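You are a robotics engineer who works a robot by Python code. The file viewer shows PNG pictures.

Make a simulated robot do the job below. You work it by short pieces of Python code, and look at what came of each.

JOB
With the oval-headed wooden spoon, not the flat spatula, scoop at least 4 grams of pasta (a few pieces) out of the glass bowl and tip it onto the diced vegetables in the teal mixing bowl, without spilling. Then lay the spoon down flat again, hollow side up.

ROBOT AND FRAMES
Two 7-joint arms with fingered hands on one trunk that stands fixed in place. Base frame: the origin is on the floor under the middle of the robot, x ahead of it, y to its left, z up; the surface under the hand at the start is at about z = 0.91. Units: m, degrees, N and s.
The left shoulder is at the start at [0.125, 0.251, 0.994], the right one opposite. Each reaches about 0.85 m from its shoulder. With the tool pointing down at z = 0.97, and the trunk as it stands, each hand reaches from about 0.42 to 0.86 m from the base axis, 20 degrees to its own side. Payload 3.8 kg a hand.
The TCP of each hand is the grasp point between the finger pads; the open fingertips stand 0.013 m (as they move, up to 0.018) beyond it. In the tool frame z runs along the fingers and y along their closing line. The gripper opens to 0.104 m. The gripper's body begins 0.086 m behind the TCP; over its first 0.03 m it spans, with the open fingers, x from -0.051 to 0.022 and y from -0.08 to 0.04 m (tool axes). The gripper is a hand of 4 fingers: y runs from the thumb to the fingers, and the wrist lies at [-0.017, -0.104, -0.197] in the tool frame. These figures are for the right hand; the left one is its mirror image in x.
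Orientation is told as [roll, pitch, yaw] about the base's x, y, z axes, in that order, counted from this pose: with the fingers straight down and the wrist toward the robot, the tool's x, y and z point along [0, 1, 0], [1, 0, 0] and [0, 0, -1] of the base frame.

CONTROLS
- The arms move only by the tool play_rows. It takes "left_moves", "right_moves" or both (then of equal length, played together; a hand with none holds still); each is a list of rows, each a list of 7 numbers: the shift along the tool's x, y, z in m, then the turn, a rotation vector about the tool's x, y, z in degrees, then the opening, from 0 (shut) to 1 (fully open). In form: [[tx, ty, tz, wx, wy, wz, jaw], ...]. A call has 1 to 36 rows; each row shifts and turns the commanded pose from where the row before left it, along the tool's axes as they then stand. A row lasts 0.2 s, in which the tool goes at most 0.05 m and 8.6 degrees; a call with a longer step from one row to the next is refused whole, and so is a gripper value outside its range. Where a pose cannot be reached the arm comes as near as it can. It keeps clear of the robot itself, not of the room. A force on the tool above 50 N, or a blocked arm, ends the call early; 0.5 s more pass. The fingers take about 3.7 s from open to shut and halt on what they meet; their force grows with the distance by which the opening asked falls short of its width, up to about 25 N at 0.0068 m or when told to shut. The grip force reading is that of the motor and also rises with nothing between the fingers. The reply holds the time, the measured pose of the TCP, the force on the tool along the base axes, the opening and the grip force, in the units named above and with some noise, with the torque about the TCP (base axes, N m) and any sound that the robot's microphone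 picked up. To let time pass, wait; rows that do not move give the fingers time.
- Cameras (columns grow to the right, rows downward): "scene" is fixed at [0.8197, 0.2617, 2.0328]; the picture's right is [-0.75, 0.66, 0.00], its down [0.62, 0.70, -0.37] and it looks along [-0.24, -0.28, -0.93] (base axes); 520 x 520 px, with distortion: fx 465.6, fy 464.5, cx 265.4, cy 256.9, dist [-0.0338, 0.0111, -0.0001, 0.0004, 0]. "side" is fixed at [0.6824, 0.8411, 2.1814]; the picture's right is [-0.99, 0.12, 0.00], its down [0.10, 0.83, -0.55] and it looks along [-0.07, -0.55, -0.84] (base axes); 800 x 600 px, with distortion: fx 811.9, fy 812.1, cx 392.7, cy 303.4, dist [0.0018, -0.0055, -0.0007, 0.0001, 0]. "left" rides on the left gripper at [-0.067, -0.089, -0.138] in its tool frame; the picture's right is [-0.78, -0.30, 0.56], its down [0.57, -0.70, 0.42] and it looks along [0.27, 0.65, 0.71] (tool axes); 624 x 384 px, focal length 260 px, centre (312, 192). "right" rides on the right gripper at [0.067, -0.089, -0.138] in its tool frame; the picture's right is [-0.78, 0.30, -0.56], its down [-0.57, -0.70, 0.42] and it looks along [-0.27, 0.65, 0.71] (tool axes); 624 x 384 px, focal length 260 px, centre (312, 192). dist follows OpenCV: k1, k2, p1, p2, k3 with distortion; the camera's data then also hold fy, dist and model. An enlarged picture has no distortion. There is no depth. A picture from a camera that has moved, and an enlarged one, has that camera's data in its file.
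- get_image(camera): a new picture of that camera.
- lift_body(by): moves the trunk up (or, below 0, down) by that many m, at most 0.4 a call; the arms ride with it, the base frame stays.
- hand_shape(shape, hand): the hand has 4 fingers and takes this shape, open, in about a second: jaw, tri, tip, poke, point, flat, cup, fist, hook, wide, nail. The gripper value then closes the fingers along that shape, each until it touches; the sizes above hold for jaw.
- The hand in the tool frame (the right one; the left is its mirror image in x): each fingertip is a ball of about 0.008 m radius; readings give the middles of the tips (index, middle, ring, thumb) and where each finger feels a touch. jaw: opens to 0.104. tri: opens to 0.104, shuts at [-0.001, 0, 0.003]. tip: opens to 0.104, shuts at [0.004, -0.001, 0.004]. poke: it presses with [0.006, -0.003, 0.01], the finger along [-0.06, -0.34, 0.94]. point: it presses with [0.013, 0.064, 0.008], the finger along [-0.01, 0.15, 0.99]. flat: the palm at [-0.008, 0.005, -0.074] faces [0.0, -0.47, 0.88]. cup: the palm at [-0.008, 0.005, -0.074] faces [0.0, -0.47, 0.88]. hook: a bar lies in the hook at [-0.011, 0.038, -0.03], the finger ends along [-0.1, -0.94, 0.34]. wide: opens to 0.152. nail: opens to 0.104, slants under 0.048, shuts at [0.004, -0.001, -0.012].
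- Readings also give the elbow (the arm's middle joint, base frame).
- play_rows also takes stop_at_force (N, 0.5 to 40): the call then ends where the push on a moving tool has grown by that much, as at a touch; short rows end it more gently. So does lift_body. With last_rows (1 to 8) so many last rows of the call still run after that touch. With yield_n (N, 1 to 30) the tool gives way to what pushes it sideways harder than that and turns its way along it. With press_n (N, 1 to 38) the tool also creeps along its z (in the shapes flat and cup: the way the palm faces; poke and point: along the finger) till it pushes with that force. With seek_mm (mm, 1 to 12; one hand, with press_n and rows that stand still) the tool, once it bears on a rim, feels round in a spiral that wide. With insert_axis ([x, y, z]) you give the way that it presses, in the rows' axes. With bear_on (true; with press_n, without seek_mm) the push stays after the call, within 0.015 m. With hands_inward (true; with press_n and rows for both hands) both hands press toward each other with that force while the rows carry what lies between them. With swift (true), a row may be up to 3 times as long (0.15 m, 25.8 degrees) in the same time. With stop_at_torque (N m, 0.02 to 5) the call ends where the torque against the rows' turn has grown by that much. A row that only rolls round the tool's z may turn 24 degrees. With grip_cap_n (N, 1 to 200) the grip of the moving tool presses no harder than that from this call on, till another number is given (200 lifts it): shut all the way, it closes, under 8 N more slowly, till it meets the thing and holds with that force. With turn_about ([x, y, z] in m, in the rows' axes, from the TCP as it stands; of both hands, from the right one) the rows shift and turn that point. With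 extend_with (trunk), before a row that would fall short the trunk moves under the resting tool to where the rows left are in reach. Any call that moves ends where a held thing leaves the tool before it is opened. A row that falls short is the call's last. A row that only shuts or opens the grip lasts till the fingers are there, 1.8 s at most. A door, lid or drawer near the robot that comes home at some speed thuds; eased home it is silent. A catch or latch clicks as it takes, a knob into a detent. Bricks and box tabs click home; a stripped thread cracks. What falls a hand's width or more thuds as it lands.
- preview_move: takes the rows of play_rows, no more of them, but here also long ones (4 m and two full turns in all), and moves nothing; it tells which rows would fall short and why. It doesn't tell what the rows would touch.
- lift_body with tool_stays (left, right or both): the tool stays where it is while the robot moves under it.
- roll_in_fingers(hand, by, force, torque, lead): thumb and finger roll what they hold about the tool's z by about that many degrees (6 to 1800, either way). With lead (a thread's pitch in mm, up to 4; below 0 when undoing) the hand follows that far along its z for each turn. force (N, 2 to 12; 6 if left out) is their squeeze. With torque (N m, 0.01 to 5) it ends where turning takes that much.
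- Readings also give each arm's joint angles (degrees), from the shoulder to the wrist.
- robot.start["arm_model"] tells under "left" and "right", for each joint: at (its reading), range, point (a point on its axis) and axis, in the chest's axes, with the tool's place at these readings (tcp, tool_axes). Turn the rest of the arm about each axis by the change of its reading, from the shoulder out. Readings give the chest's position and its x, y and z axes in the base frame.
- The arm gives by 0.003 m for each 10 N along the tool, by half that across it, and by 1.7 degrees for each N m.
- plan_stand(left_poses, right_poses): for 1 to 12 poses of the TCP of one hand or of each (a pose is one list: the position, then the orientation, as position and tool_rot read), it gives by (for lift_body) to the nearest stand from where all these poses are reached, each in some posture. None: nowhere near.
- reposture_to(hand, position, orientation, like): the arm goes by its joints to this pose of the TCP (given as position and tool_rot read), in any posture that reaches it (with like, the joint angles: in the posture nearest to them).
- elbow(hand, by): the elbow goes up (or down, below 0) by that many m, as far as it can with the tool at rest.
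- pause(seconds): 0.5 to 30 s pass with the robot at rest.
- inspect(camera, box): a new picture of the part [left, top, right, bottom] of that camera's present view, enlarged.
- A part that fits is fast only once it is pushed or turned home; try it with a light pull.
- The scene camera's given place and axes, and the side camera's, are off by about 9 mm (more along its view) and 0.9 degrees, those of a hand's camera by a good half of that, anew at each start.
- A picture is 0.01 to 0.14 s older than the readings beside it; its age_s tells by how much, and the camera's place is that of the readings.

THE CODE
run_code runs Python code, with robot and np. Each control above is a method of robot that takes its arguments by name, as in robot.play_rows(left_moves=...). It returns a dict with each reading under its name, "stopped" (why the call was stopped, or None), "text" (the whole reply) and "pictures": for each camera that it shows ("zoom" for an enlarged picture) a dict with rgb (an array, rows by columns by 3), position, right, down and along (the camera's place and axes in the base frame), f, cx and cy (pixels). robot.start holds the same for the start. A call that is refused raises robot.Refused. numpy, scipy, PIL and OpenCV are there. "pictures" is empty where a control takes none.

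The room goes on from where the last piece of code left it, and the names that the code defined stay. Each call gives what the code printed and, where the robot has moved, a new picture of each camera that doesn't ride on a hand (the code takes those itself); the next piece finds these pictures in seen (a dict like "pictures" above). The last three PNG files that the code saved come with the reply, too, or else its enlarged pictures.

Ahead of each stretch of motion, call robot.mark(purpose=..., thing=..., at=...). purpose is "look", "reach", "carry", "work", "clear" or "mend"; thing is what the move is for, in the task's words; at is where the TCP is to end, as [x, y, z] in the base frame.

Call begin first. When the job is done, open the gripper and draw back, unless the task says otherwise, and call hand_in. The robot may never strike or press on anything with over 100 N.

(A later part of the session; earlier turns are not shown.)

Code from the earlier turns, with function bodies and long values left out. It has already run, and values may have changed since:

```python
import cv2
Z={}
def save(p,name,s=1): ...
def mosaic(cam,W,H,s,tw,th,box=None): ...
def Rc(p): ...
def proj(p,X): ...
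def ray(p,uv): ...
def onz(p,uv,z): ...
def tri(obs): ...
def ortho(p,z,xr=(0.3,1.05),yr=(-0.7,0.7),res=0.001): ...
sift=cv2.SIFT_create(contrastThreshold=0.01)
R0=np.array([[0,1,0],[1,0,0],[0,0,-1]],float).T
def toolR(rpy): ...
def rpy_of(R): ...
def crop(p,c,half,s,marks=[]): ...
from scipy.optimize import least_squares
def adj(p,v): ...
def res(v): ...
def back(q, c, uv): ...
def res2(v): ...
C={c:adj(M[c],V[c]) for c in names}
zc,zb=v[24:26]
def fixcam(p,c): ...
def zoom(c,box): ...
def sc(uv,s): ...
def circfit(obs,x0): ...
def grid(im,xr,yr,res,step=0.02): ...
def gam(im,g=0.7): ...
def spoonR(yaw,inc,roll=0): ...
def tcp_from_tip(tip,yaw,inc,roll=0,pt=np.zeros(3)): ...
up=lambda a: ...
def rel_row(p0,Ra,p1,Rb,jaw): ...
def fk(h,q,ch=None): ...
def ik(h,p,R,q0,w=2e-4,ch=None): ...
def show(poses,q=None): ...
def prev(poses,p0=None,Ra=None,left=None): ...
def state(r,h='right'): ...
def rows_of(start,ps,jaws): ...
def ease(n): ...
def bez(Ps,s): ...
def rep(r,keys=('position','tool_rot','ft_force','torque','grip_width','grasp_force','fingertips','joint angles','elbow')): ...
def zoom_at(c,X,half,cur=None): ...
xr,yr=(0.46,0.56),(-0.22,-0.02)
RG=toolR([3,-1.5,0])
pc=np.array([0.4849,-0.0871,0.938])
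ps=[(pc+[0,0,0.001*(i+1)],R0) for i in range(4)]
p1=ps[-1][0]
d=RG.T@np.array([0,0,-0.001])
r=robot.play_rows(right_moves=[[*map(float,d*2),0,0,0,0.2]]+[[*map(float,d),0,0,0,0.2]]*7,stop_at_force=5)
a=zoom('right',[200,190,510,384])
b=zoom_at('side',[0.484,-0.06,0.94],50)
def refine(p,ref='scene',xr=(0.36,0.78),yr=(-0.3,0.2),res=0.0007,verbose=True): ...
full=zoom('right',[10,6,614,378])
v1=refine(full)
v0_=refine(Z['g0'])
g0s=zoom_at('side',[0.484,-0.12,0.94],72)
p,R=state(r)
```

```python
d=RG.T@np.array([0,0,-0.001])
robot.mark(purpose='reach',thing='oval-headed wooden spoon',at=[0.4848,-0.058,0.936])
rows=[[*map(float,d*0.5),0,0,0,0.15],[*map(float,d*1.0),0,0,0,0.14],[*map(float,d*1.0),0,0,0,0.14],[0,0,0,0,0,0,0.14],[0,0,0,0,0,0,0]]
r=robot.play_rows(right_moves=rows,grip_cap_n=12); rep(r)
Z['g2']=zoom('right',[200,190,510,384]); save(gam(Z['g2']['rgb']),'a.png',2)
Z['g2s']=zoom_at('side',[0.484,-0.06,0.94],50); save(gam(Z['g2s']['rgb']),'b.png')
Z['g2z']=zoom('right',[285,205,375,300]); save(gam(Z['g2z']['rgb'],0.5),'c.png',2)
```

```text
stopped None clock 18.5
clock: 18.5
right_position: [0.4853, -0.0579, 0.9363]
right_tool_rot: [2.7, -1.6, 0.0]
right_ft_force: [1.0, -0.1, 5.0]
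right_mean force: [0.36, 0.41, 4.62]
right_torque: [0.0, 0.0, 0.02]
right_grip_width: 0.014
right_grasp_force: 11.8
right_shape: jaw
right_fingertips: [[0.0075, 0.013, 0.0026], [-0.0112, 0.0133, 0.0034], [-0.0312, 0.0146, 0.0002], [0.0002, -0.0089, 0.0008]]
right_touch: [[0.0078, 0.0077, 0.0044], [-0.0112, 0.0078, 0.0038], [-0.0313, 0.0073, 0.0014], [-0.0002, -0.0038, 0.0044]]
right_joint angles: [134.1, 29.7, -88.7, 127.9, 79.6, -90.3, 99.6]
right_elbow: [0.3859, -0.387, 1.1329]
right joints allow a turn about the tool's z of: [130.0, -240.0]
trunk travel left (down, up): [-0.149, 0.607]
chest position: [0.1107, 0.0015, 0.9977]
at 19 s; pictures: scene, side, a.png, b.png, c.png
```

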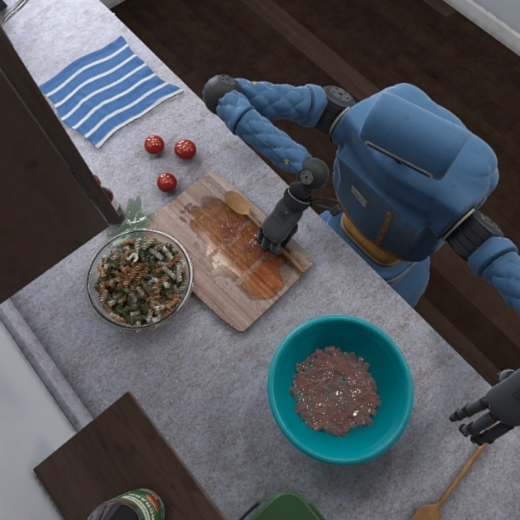

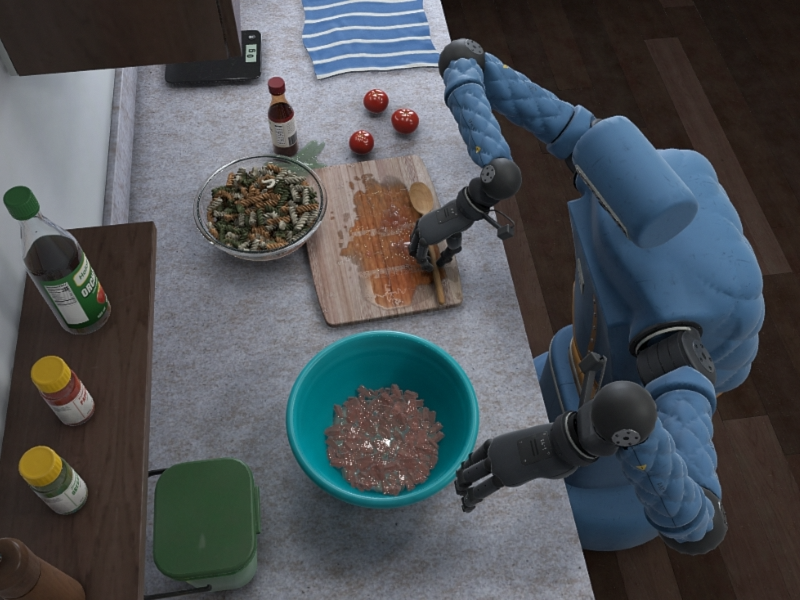

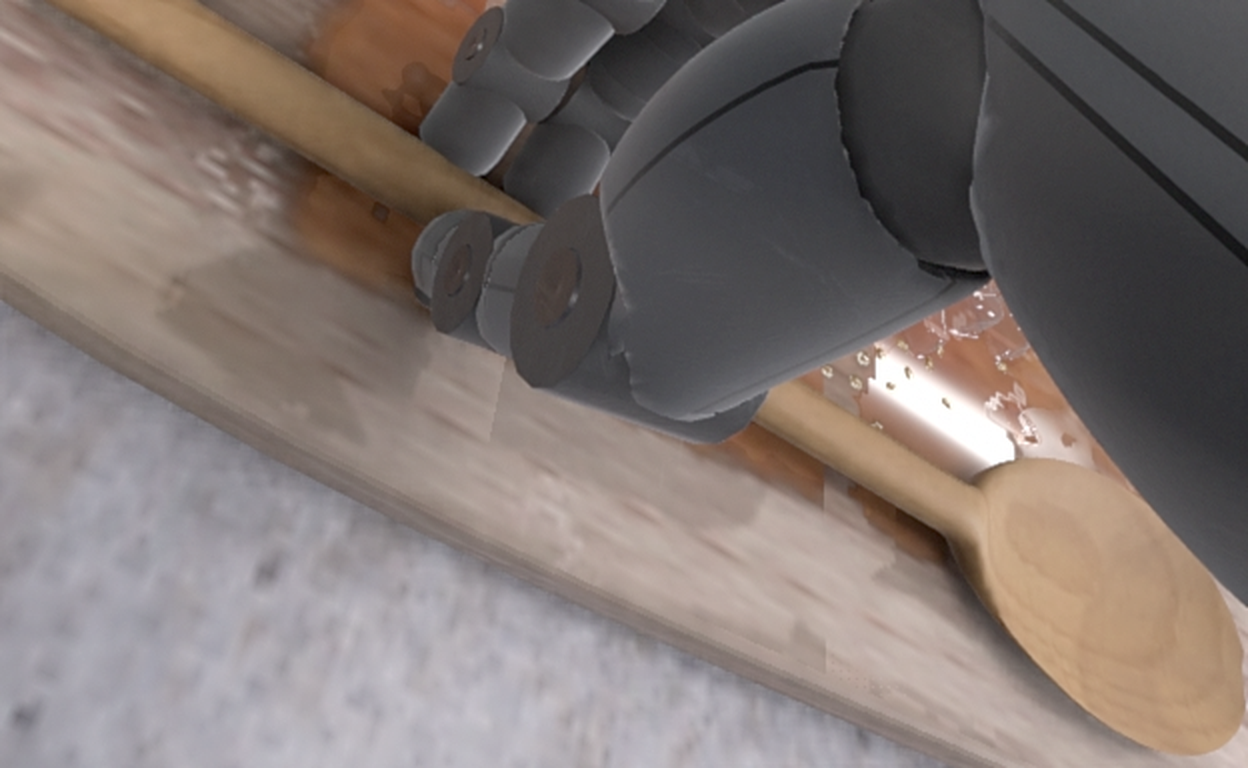

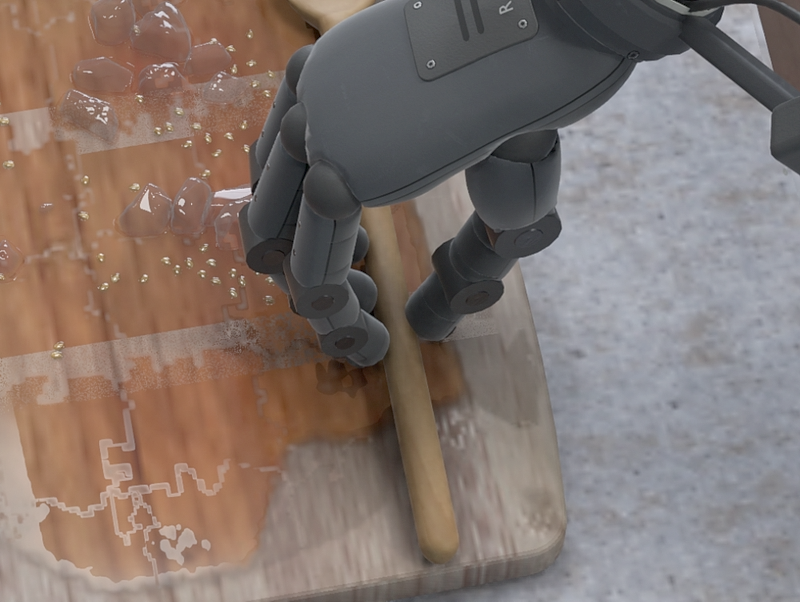

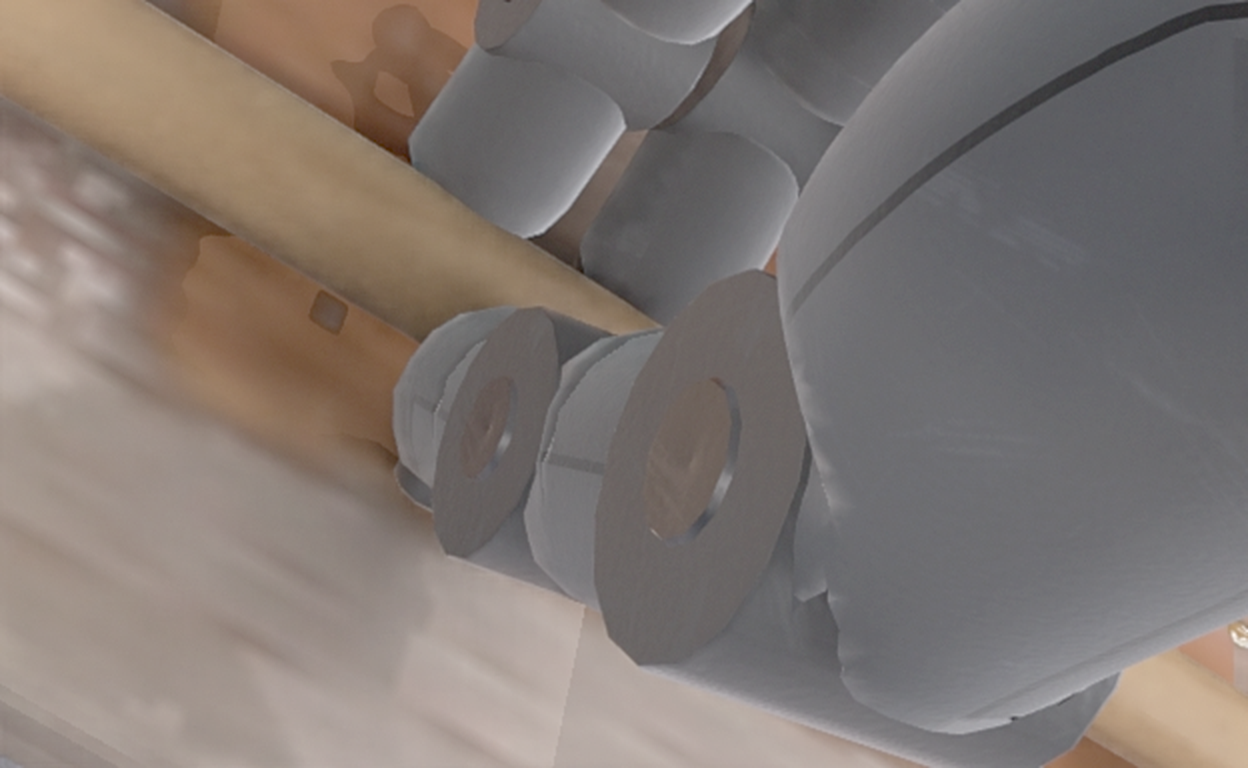

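```python
rg2=r
robot.mark(purpose='carry',thing='oval-headed wooden spoon',at=[0.73,0.03,1.13])
up=RG.T@np.array([0,0,1.0])
r=robot.play_rows(right_moves=[[*map(float,up*s),0,0,0,0] for s in(0.002,0.004,0.006,0.006)]); rep(r)
Z['g3']=zoom('right',[200,190,510,384]); save(gam(Z['g3']['rgb']),'a.png',2)
Z['g3s']=zoom_at('side',[0.484,-0.12,0.95],75); save(gam(Z['g3s']['rgb']),'b.png',1.5)
Z['g3z']=zoom('right',[285,205,375,300]); save(gam(Z['g3z']['rgb'],0.5),'c.png',2)
```

```text
stopped stopped in row 4 (right hand): the held thing left the tool; the commanded pose is now the measured one clock 19.9
clock: 19.9
right_position: [0.4827, -0.0592, 0.953]
right_tool_rot: [2.8, -1.5, 0.0]
right_ft_force: [-0.2, 0.5, 0.5]
right_torque: [0.02, 0.01, -0.04]
right_grip_width: 0.0065
right_grasp_force: 0.1
right_shape: jaw
right_fingertips: [[0.0085, 0.011, 0.0034], [-0.0113, 0.0112, 0.0025], [-0.03, 0.01, 0.0004], [-0.0002, -0.0047, 0.0009]]
right_joint angles: [135.5, 29.8, -86.9, 126.5, 82.1, -91.3, 98.0]
right_elbow: [0.38, -0.3847, 1.1392]
right joints allow a turn about the tool's z of: [130.0, -240.0]
trunk travel left (down, up): [-0.149, 0.607]
chest position: [0.111, 0.0013, 0.9976]
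stopped in row 4 (right hand): the held thing left the tool; the commanded pose is now the measured one
at 20 s; pictures: scene, side, a.png, b.png, c.png
```

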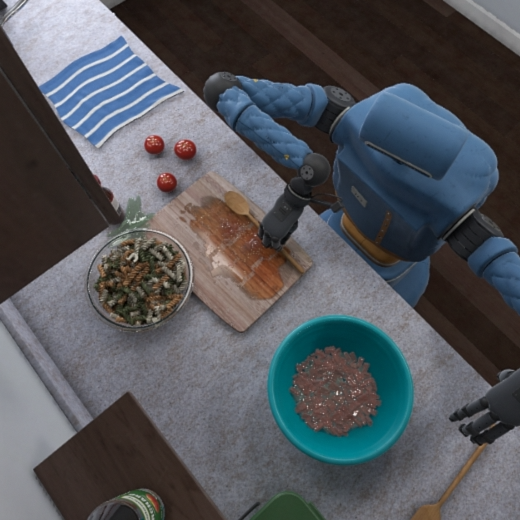

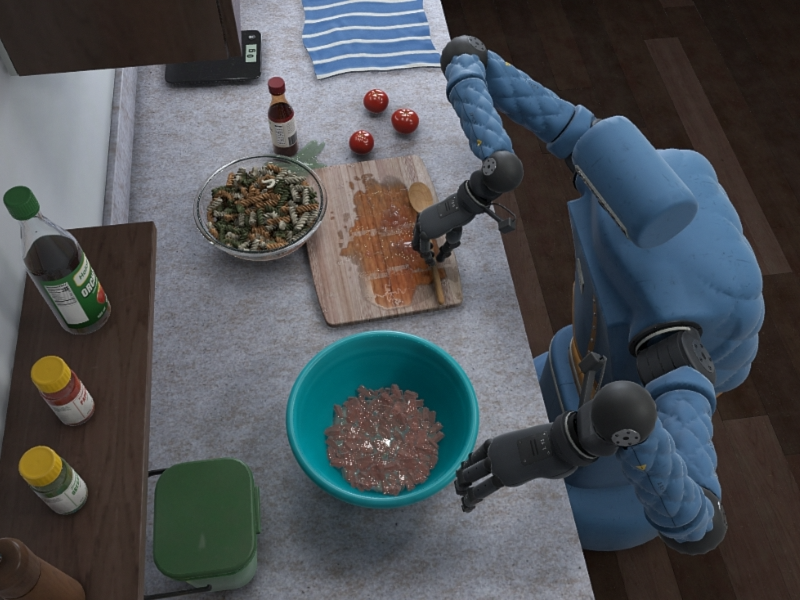

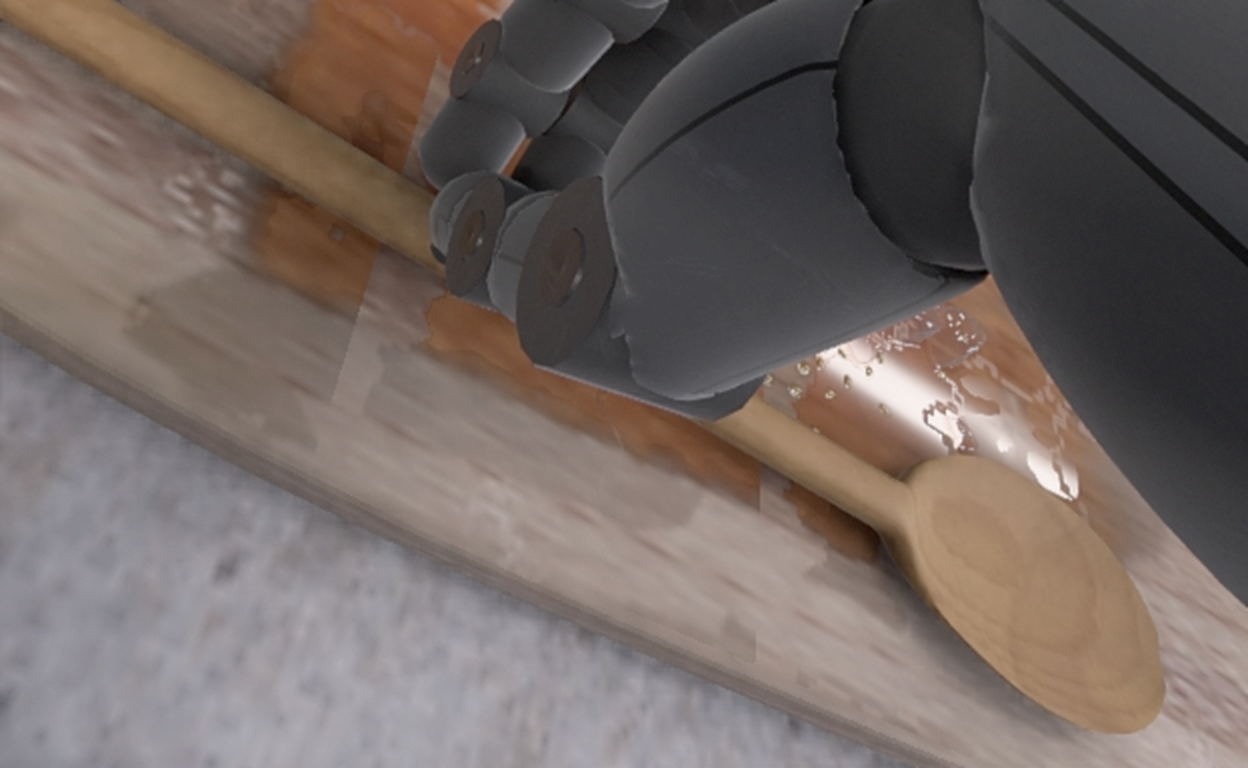

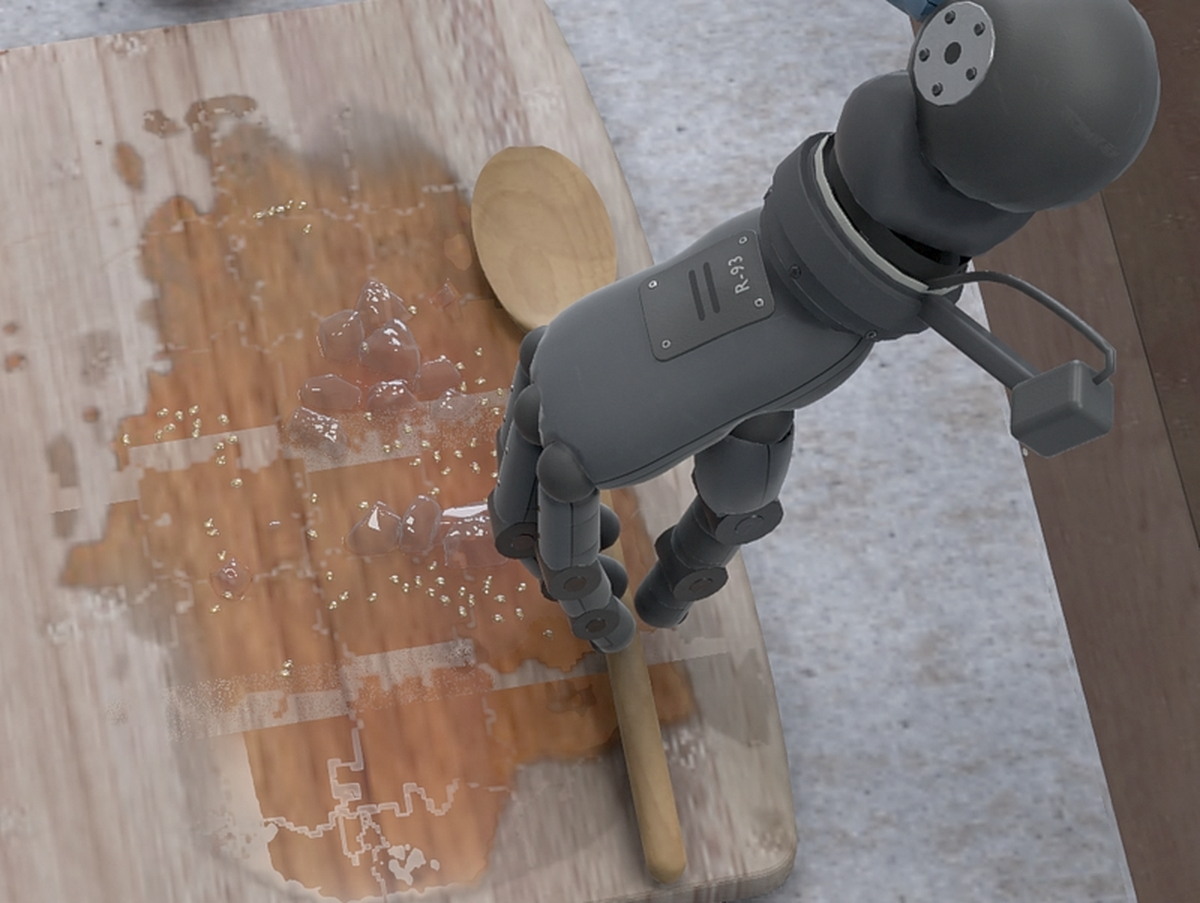

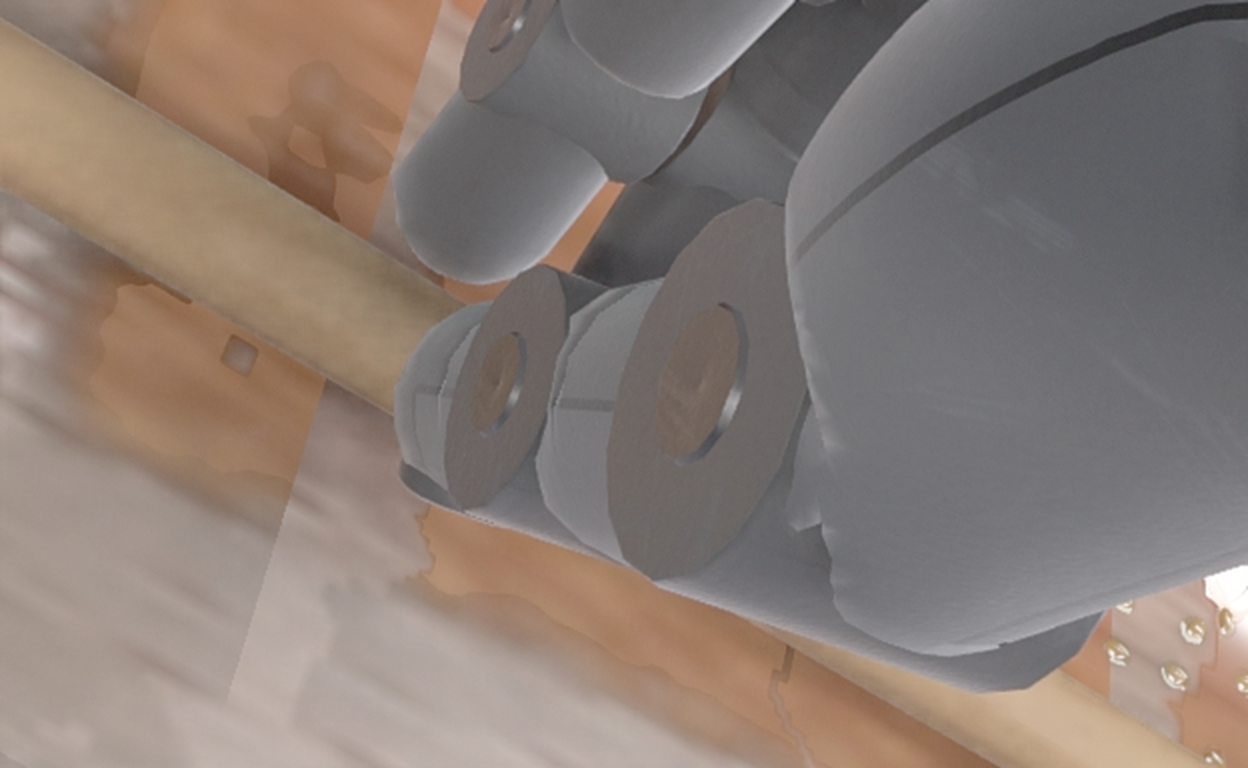

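```python
p,R=state(r)
robot.mark(purpose='mend',thing='oval-headed wooden spoon',at=[0.487,-0.08,0.925])
tgt=np.array([0.487,-0.08,0.964])
ps=[(bez([p,tgt],s),toolR(np.array(r['right_tool_rot'])*(1-s))) for s in ease(3)]
r=robot.play_rows(right_moves=rows_of((p,R),ps,[0.1,0.15,0.2]))
r=robot.hand_shape(shape='nail',hand='right'); rep(r)
a=zoom('right',[200,130,510,384]); save(gam(a['rgb'],0.5),'a.png',2)
b=zoom_at('side',[0.484,-0.08,0.96],60); save(gam(b['rgb'],0.5),'b.png',1.5)
```

```text
rows 3 max step 0.0115 m 1.53 deg
stopped None clock 22.3
clock: 22.3
right_position: [0.4875, -0.0798, 0.9644]
right_tool_rot: [0.2, 0.3, 0.0]
right_ft_force: [-0.4, -0.7, 0.4]
right_torque: [0.03, -0.02, 0.03]
right_grip_width: 0.0988
right_grasp_force: 0.0
right_shape: nail
right_fingertips: [[0.011, 0.0572, 0.0024], [-0.0102, -0.0031, -0.0427], [-0.0305, -0.008, -0.0504], [0.0, -0.0592, 0.0012]]
right_joint angles: [136.5, 31.8, -86.3, 124.5, 85.2, -93.2, 92.4]
right_elbow: [0.3735, -0.3954, 1.1408]
trunk travel left (down, up): [-0.149, 0.607]
chest position: [0.111, 0.0013, 0.9976]
at 22 s; pictures: scene, side, a.png, b.png
```

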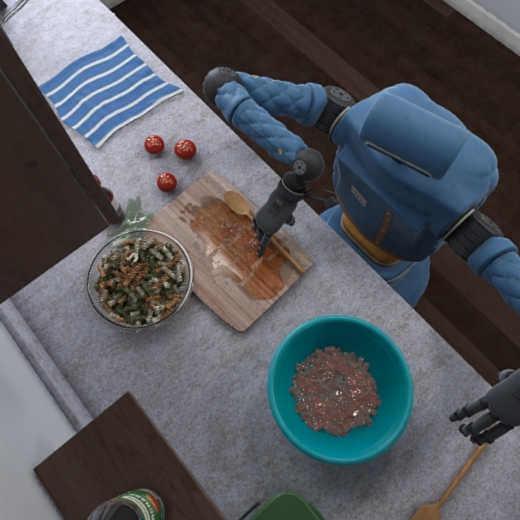

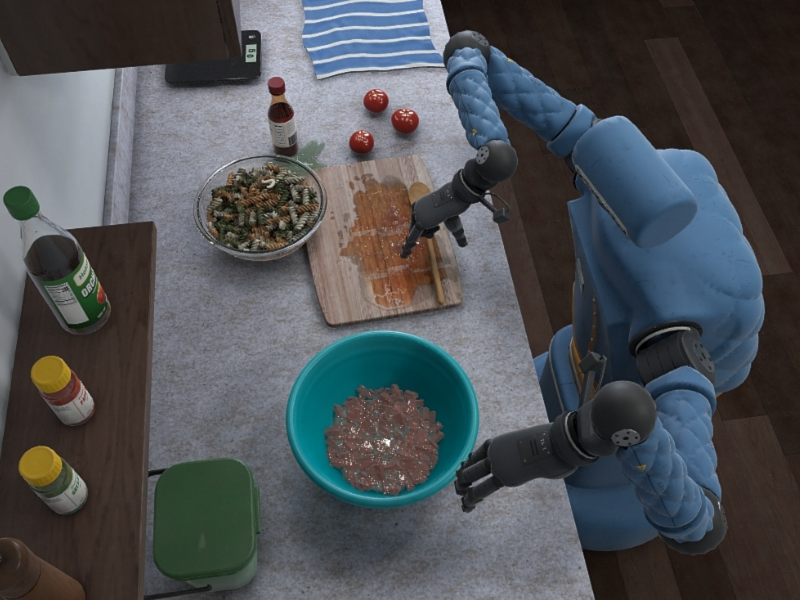

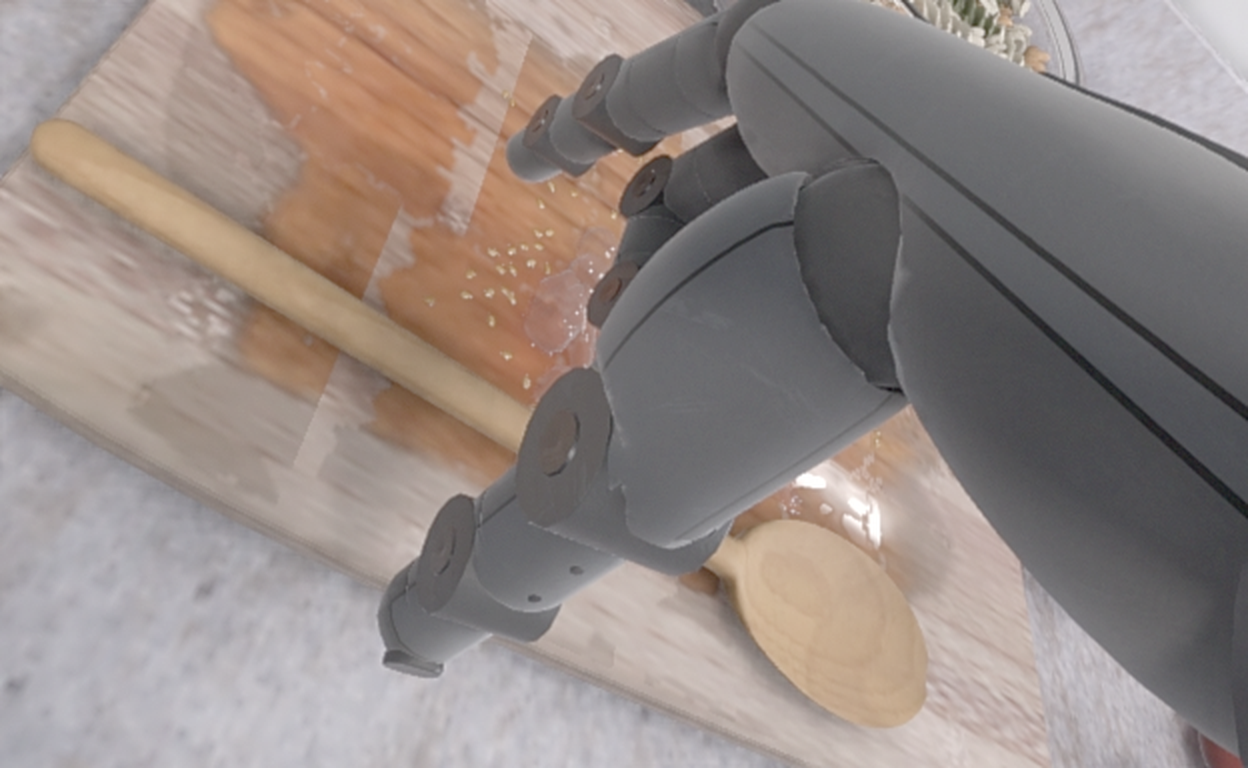

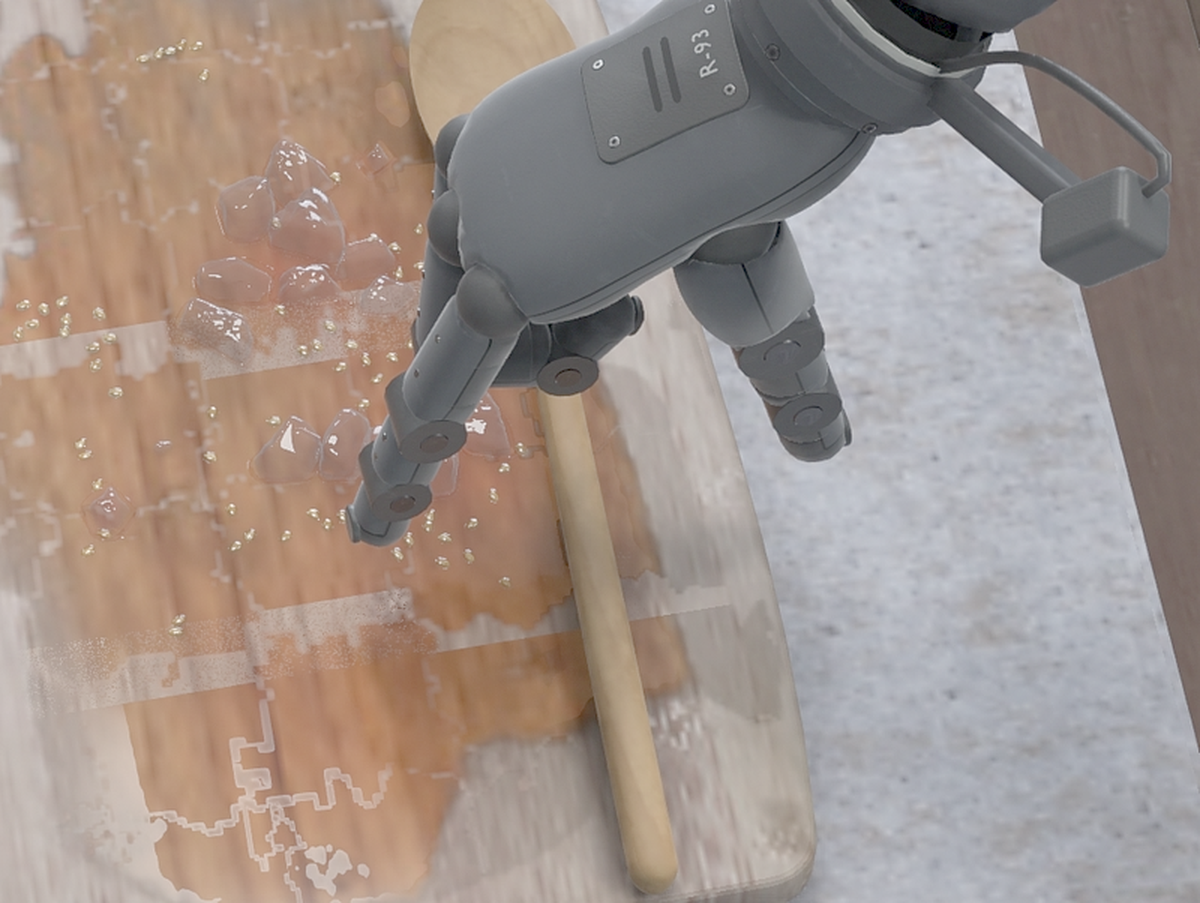

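```python
print('handle x',onz(b,sc([(652,868),(620,700),(562,410)],1.5),0.9325))
p,R=state(r)
ps=[(bez([p,[0.487,-0.08,0.945]],s),R0) for s in ease(14)]
r=robot.play_rows(right_moves=rows_of((p,R0),ps,np.maximum(0.23,1-np.arange(1,15)*0.06))); rep(r)
a=zoom('right',[270,190,390,300]); save(gam(a['rgb'],0.5),'a.png',2)
b=zoom_at('side',[0.487,-0.075,0.955],40); save(gam(b['rgb'],0.45),'b.png',1.5)
```

```text
handle x [[ 0.488   0.0269  0.9325]
 [ 0.4877 -0.0243  0.9325]
 [ 0.488  -0.1174  0.9325]]
rows 14 max step 0.0021 m 0.00 deg
stopped None clock 26.3
clock: 26.3
right_position: [0.4884, -0.0796, 0.9437]
right_tool_rot: [0.2, 0.3, 0.0]
right_ft_force: [-0.6, -0.1, -0.4]
right_torque: [-0.01, 0.0, 0.0]
right_grip_width: 0.0236
right_grasp_force: 0.0
right_shape: nail
right_fingertips: [[0.009, 0.0181, -0.0122], [-0.0109, -0.0028, -0.0465], [-0.0303, -0.0073, -0.054], [-0.0003, -0.0209, -0.0134]]
right_joint angles: [134.4, 32.2, -87.7, 126.7, 82.4, -92.4, 94.3]
right_elbow: [0.3794, -0.4, 1.1294]
right joints allow a turn about the tool's z of: [130.0, -240.0]
trunk travel left (down, up): [-0.149, 0.607]
chest position: [0.1111, 0.0013, 0.9976]
at 26 s; pictures: scene, side, a.png, b.png
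```

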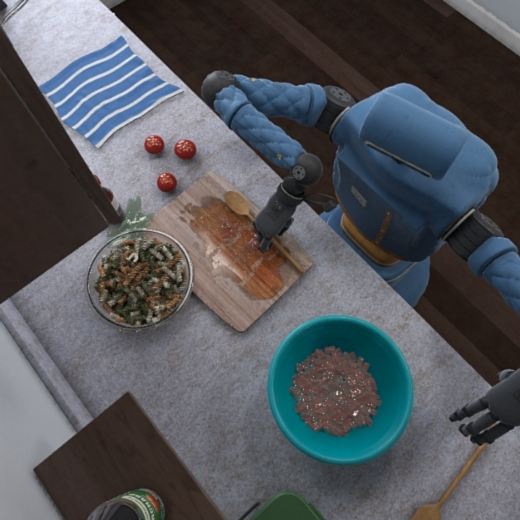

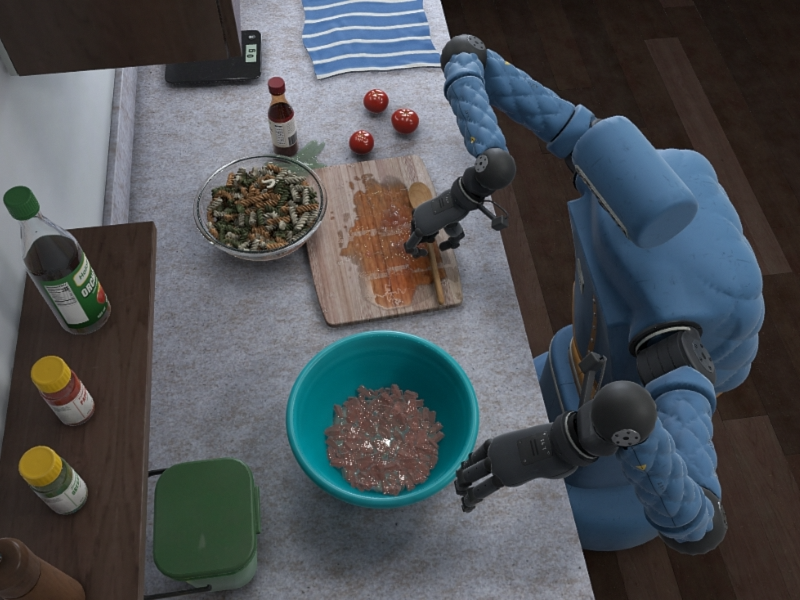

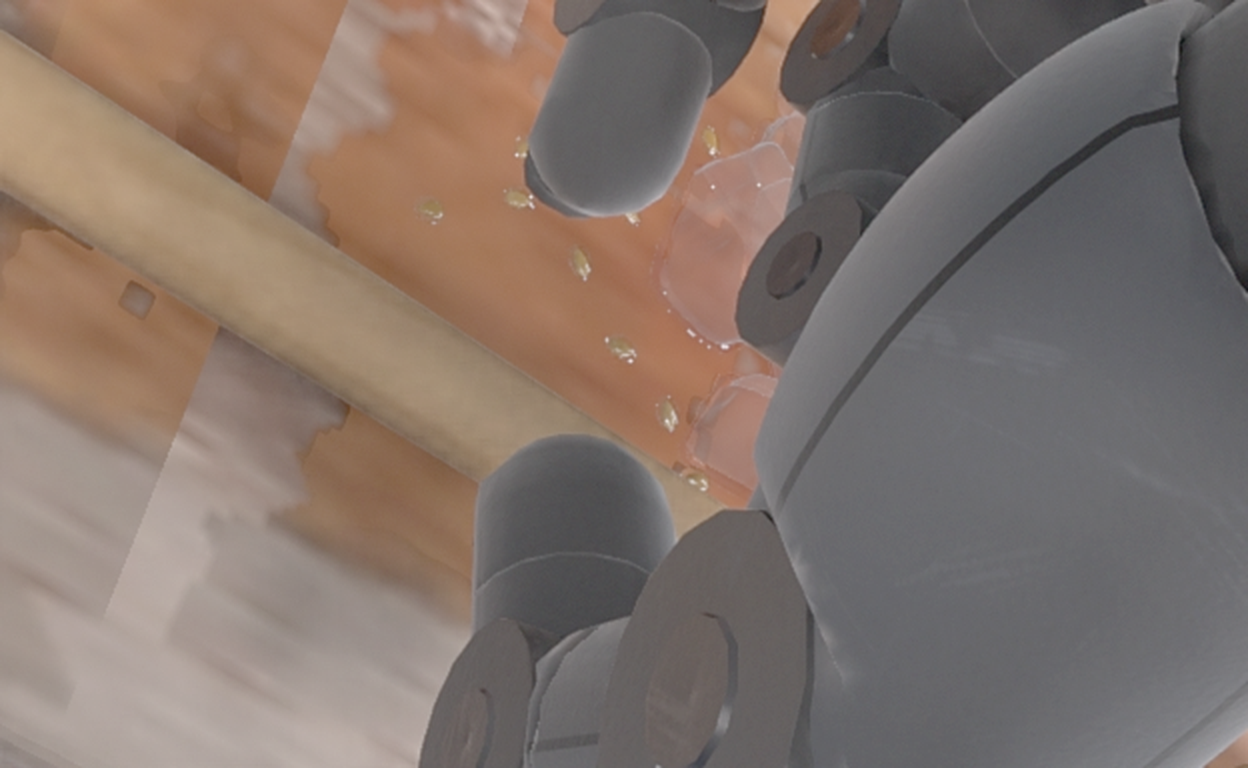

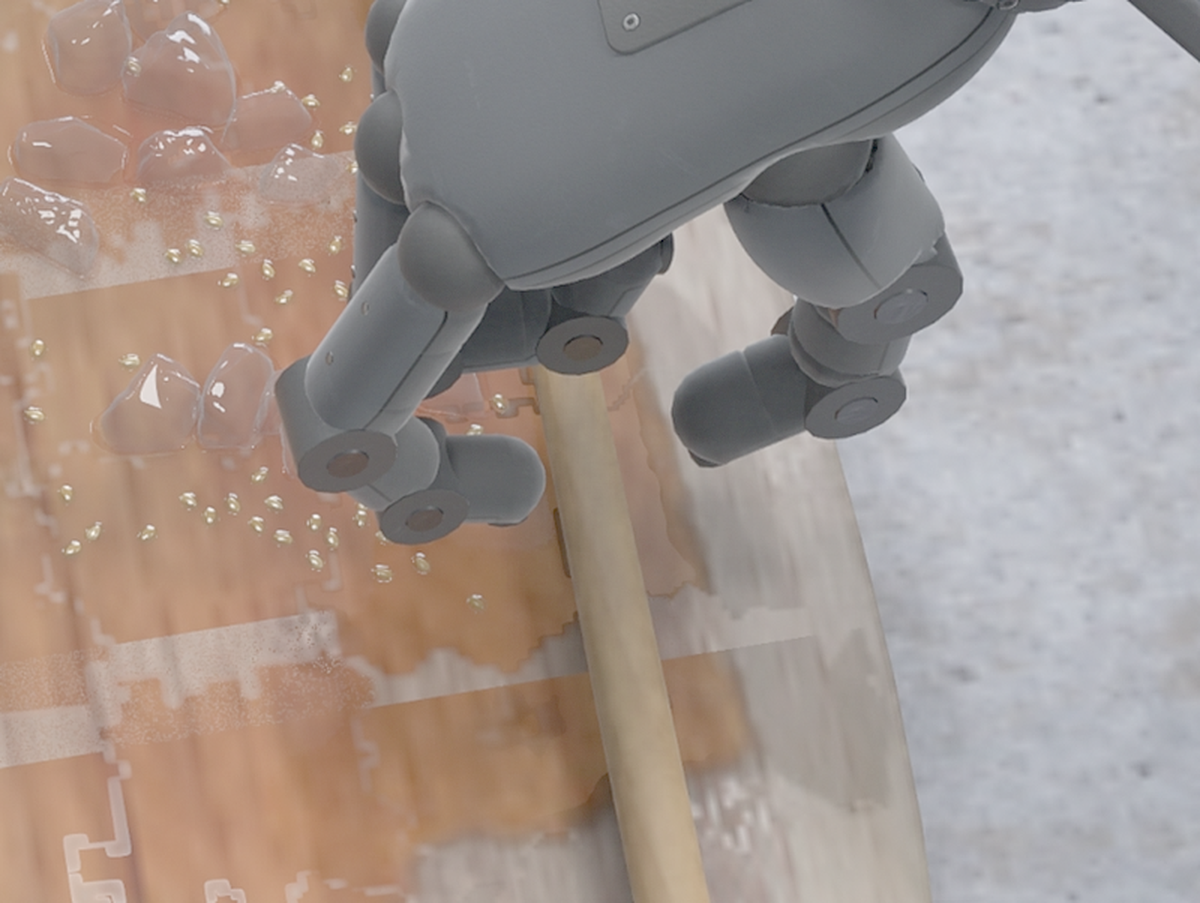

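```python
full=zoom('right',[10,6,614,378]); v1=refine(full)
A=adj(a,v1)
p,R=state(r)
for n_,u1,u2 in [('idx',(608,150),(505,478)),('thumb',(572,522),(715,415)),('thumbIP',(472,722),(855,408)),('thumbMP',(700,688),(900,306)),('midDIP',(793,264),(583,346))]:
    X,e=tri([(A,sc(u1,2)),(b,sc(u2,1.5))]); print(n_,X,R.T@(X-p),e)
v2=refine(Z['g2'])
print('g2 idx',tri([(adj(Z['g2z'],v2),sc((492,160),2)),(Z['g2s'],(368,345))]),'thumb',tri([(adj(Z['g2z'],v2),sc((490,410),2)),(Z['g2s'],(428,318))]))
c=zoom_at('scene',[0.487,-0.075,0.955],30); save(gam(c['rgb'],0.45),'a.png',2)
c=zoom('right',[305,190,355,232]); save(gam(c['rgb'],0.4),'b.png',2)
c=zoom_at('side',[0.54,0.465,1.165],35); save(gam(c['rgb'],0.45),'c.png',1.5)
```

```text
n 117 497 shift [ 0.028  -1.046   0.8339] [ 0.2158 -0.0846  0.1239] med 0.21576453529797635
idx [ 0.5058 -0.0714  0.9577] [ 0.0082  0.0173 -0.014 ] [0.0, 0.0]
thumb [ 0.4686 -0.079   0.959 ] [ 0.0006 -0.0199 -0.0152] [0.1, 0.1]
thumbIP [ 0.4462 -0.0719  0.9664] [ 0.0078 -0.0423 -0.0225] [0.2, 0.2]
thumbMP [ 0.4416 -0.0682  0.9987] [ 0.0116 -0.0471 -0.0547] [0.1, 0.1]
midDIP [ 0.4914 -0.0828  0.9767] [-0.0031  0.0029 -0.033 ] [0.2, 0.2]
n 2 24 shift [ 1.983  -1.0601  0.2697] [ 0.1217  0.1475 -0.1107] med 0.19236798059717553
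g2 idx (array([ 0.4975, -0.0494,  0.9352]), [0.4, 0.4]) thumb (array([ 0.4766, -0.0573,  0.9346]), [0.1, 0.1])
at 26 s; pictures: a.png, b.png, c.png
```

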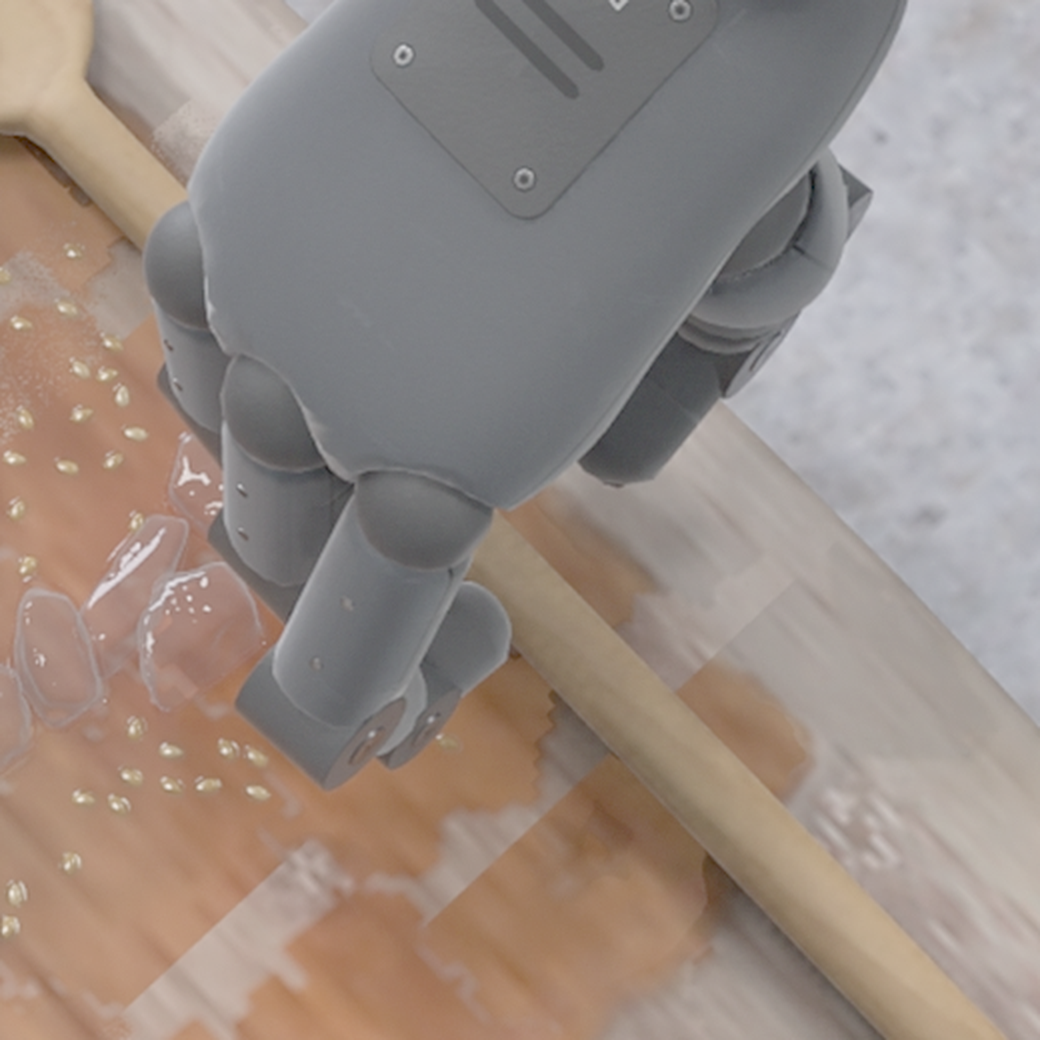

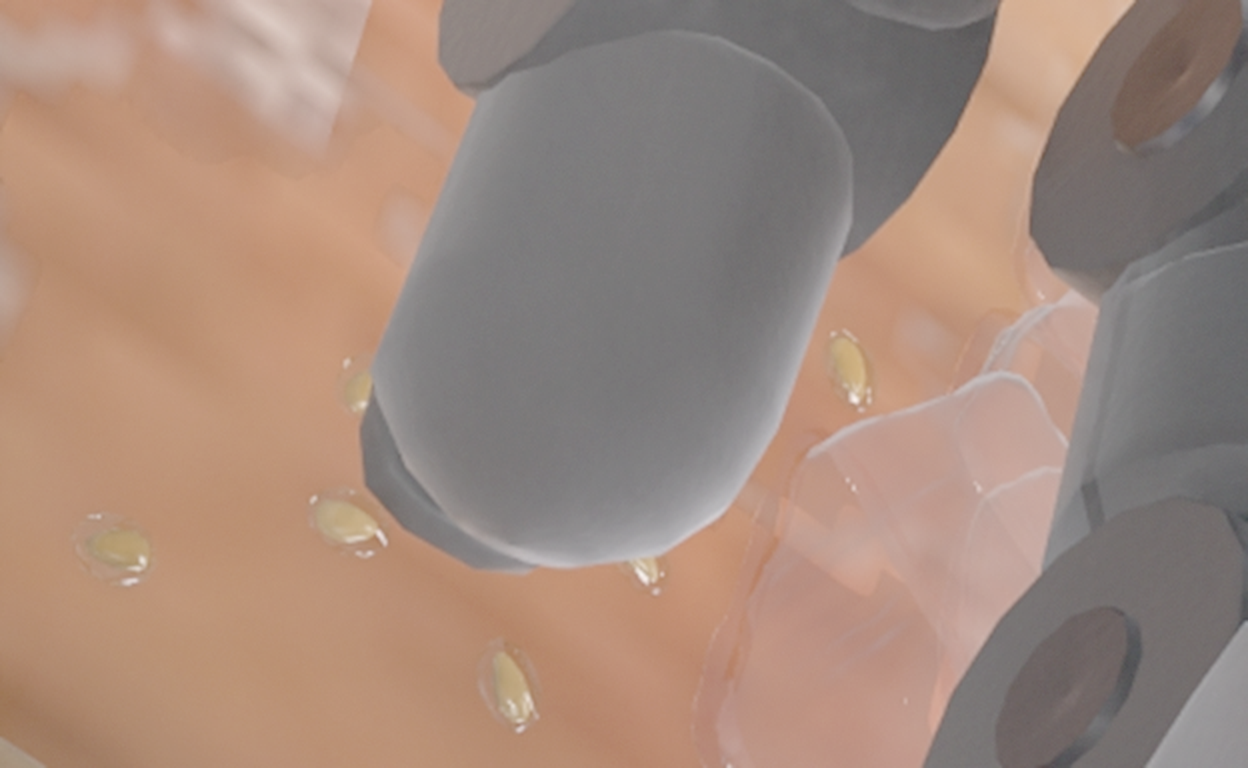

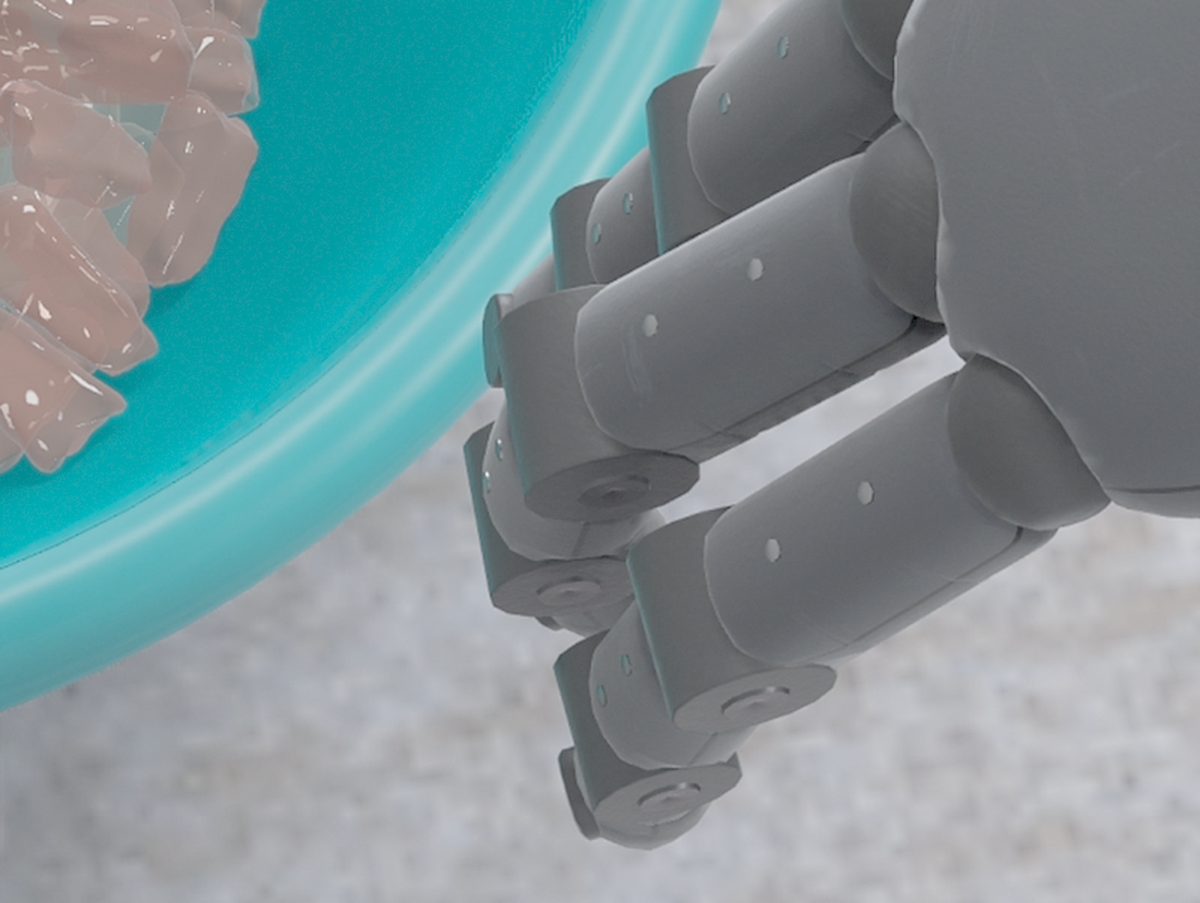

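```python
RN=toolR([0,-1.5,-17]); pin=np.array([0.0043,-0.0013,-0.0135])
tgt=np.array([0.4878,-0.077,0.9372])-RN@pin; print(tgt)
p,R=state(r)
robot.mark(purpose='mend',thing='oval-headed wooden spoon',at=[float(tgt[0]),float(tgt[1]),0.921])
ps=[(bez([p,tgt+[0,0,0.008],tgt],s),toolR(np.array([0.2,0.3,0])*(1-s)+np.array([0,-1.5,-17])*s)) for s in ease(5)]
r=robot.play_rows(right_moves=rows_of((p,R),ps,0.23)); rep(r)
r=robot.play_rows(right_moves=[[0,0,0,0,0,0,0.23]]*4,press_n=3); rep(r)
a=zoom('right',[270,190,390,300]); save(gam(a['rgb'],0.5),'a.png',2)
b=zoom_at('side',[0.487,-0.075,0.94],40); save(gam(b['rgb'],0.45),'b.png',1.5)
```

```text
[ 0.4881 -0.0816  0.9237]
rows 5 max step 0.0059 m 5.06 deg
stopped None clock 27.6
clock: 27.6
right_position: [0.4884, -0.0819, 0.9246]
right_tool_rot: [-0.2, -1.7, -17.1]
right_ft_force: [-0.1, 0.4, -0.7]
right_torque: [0.0, -0.01, -0.01]
right_grip_width: 0.0236
right_grasp_force: 0.0
right_shape: nail
right_fingertips: [[0.009, 0.0181, -0.0122], [-0.0109, -0.0028, -0.0465], [-0.0303, -0.0073, -0.054], [-0.0003, -0.0209, -0.0134]]
right_joint angles: [135.7, 25.7, -92.3, 126.3, 82.6, -100.2, 114.3]
right_elbow: [0.3917, -0.3636, 1.1428]
right joints allow a turn about the tool's z of: [110.0, -260.0]
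trunk travel left (down, up): [-0.149, 0.607]
chest position: [0.1099, -0.0, 0.9969]
stopped None clock 28.7
clock: 28.7
right_position: [0.4874, -0.0817, 0.9199]
right_tool_rot: [-0.3, -1.8, -17.0]
right_ft_force: [-1.8, -0.6, 3.1]
right_mean force: [-0.06, 0.41, 0.72]
right_torque: [0.03, 0.06, -0.01]
right_grip_width: 0.0235
right_grasp_force: 0.0
right_shape: nail
right_fingertips: [[0.009, 0.0181, -0.0122], [-0.0109, -0.0028, -0.0465], [-0.0303, -0.0073, -0.054], [-0.0003, -0.0209, -0.0134]]
right_touch: [-, -, -, [0.0054, -0.0167, -0.0037]]
right_joint angles: [135.3, 25.7, -92.6, 126.5, 82.0, -100.0, 114.5]
right_elbow: [0.3902, -0.3624, 1.1388]
right joints allow a turn about the tool's z of: [110.0, -260.0]
trunk travel left (down, up): [-0.149, 0.607]
chest position: [0.1104, 0.0021, 0.9977]
at 29 s; pictures: scene, side, a.png, b.png
```

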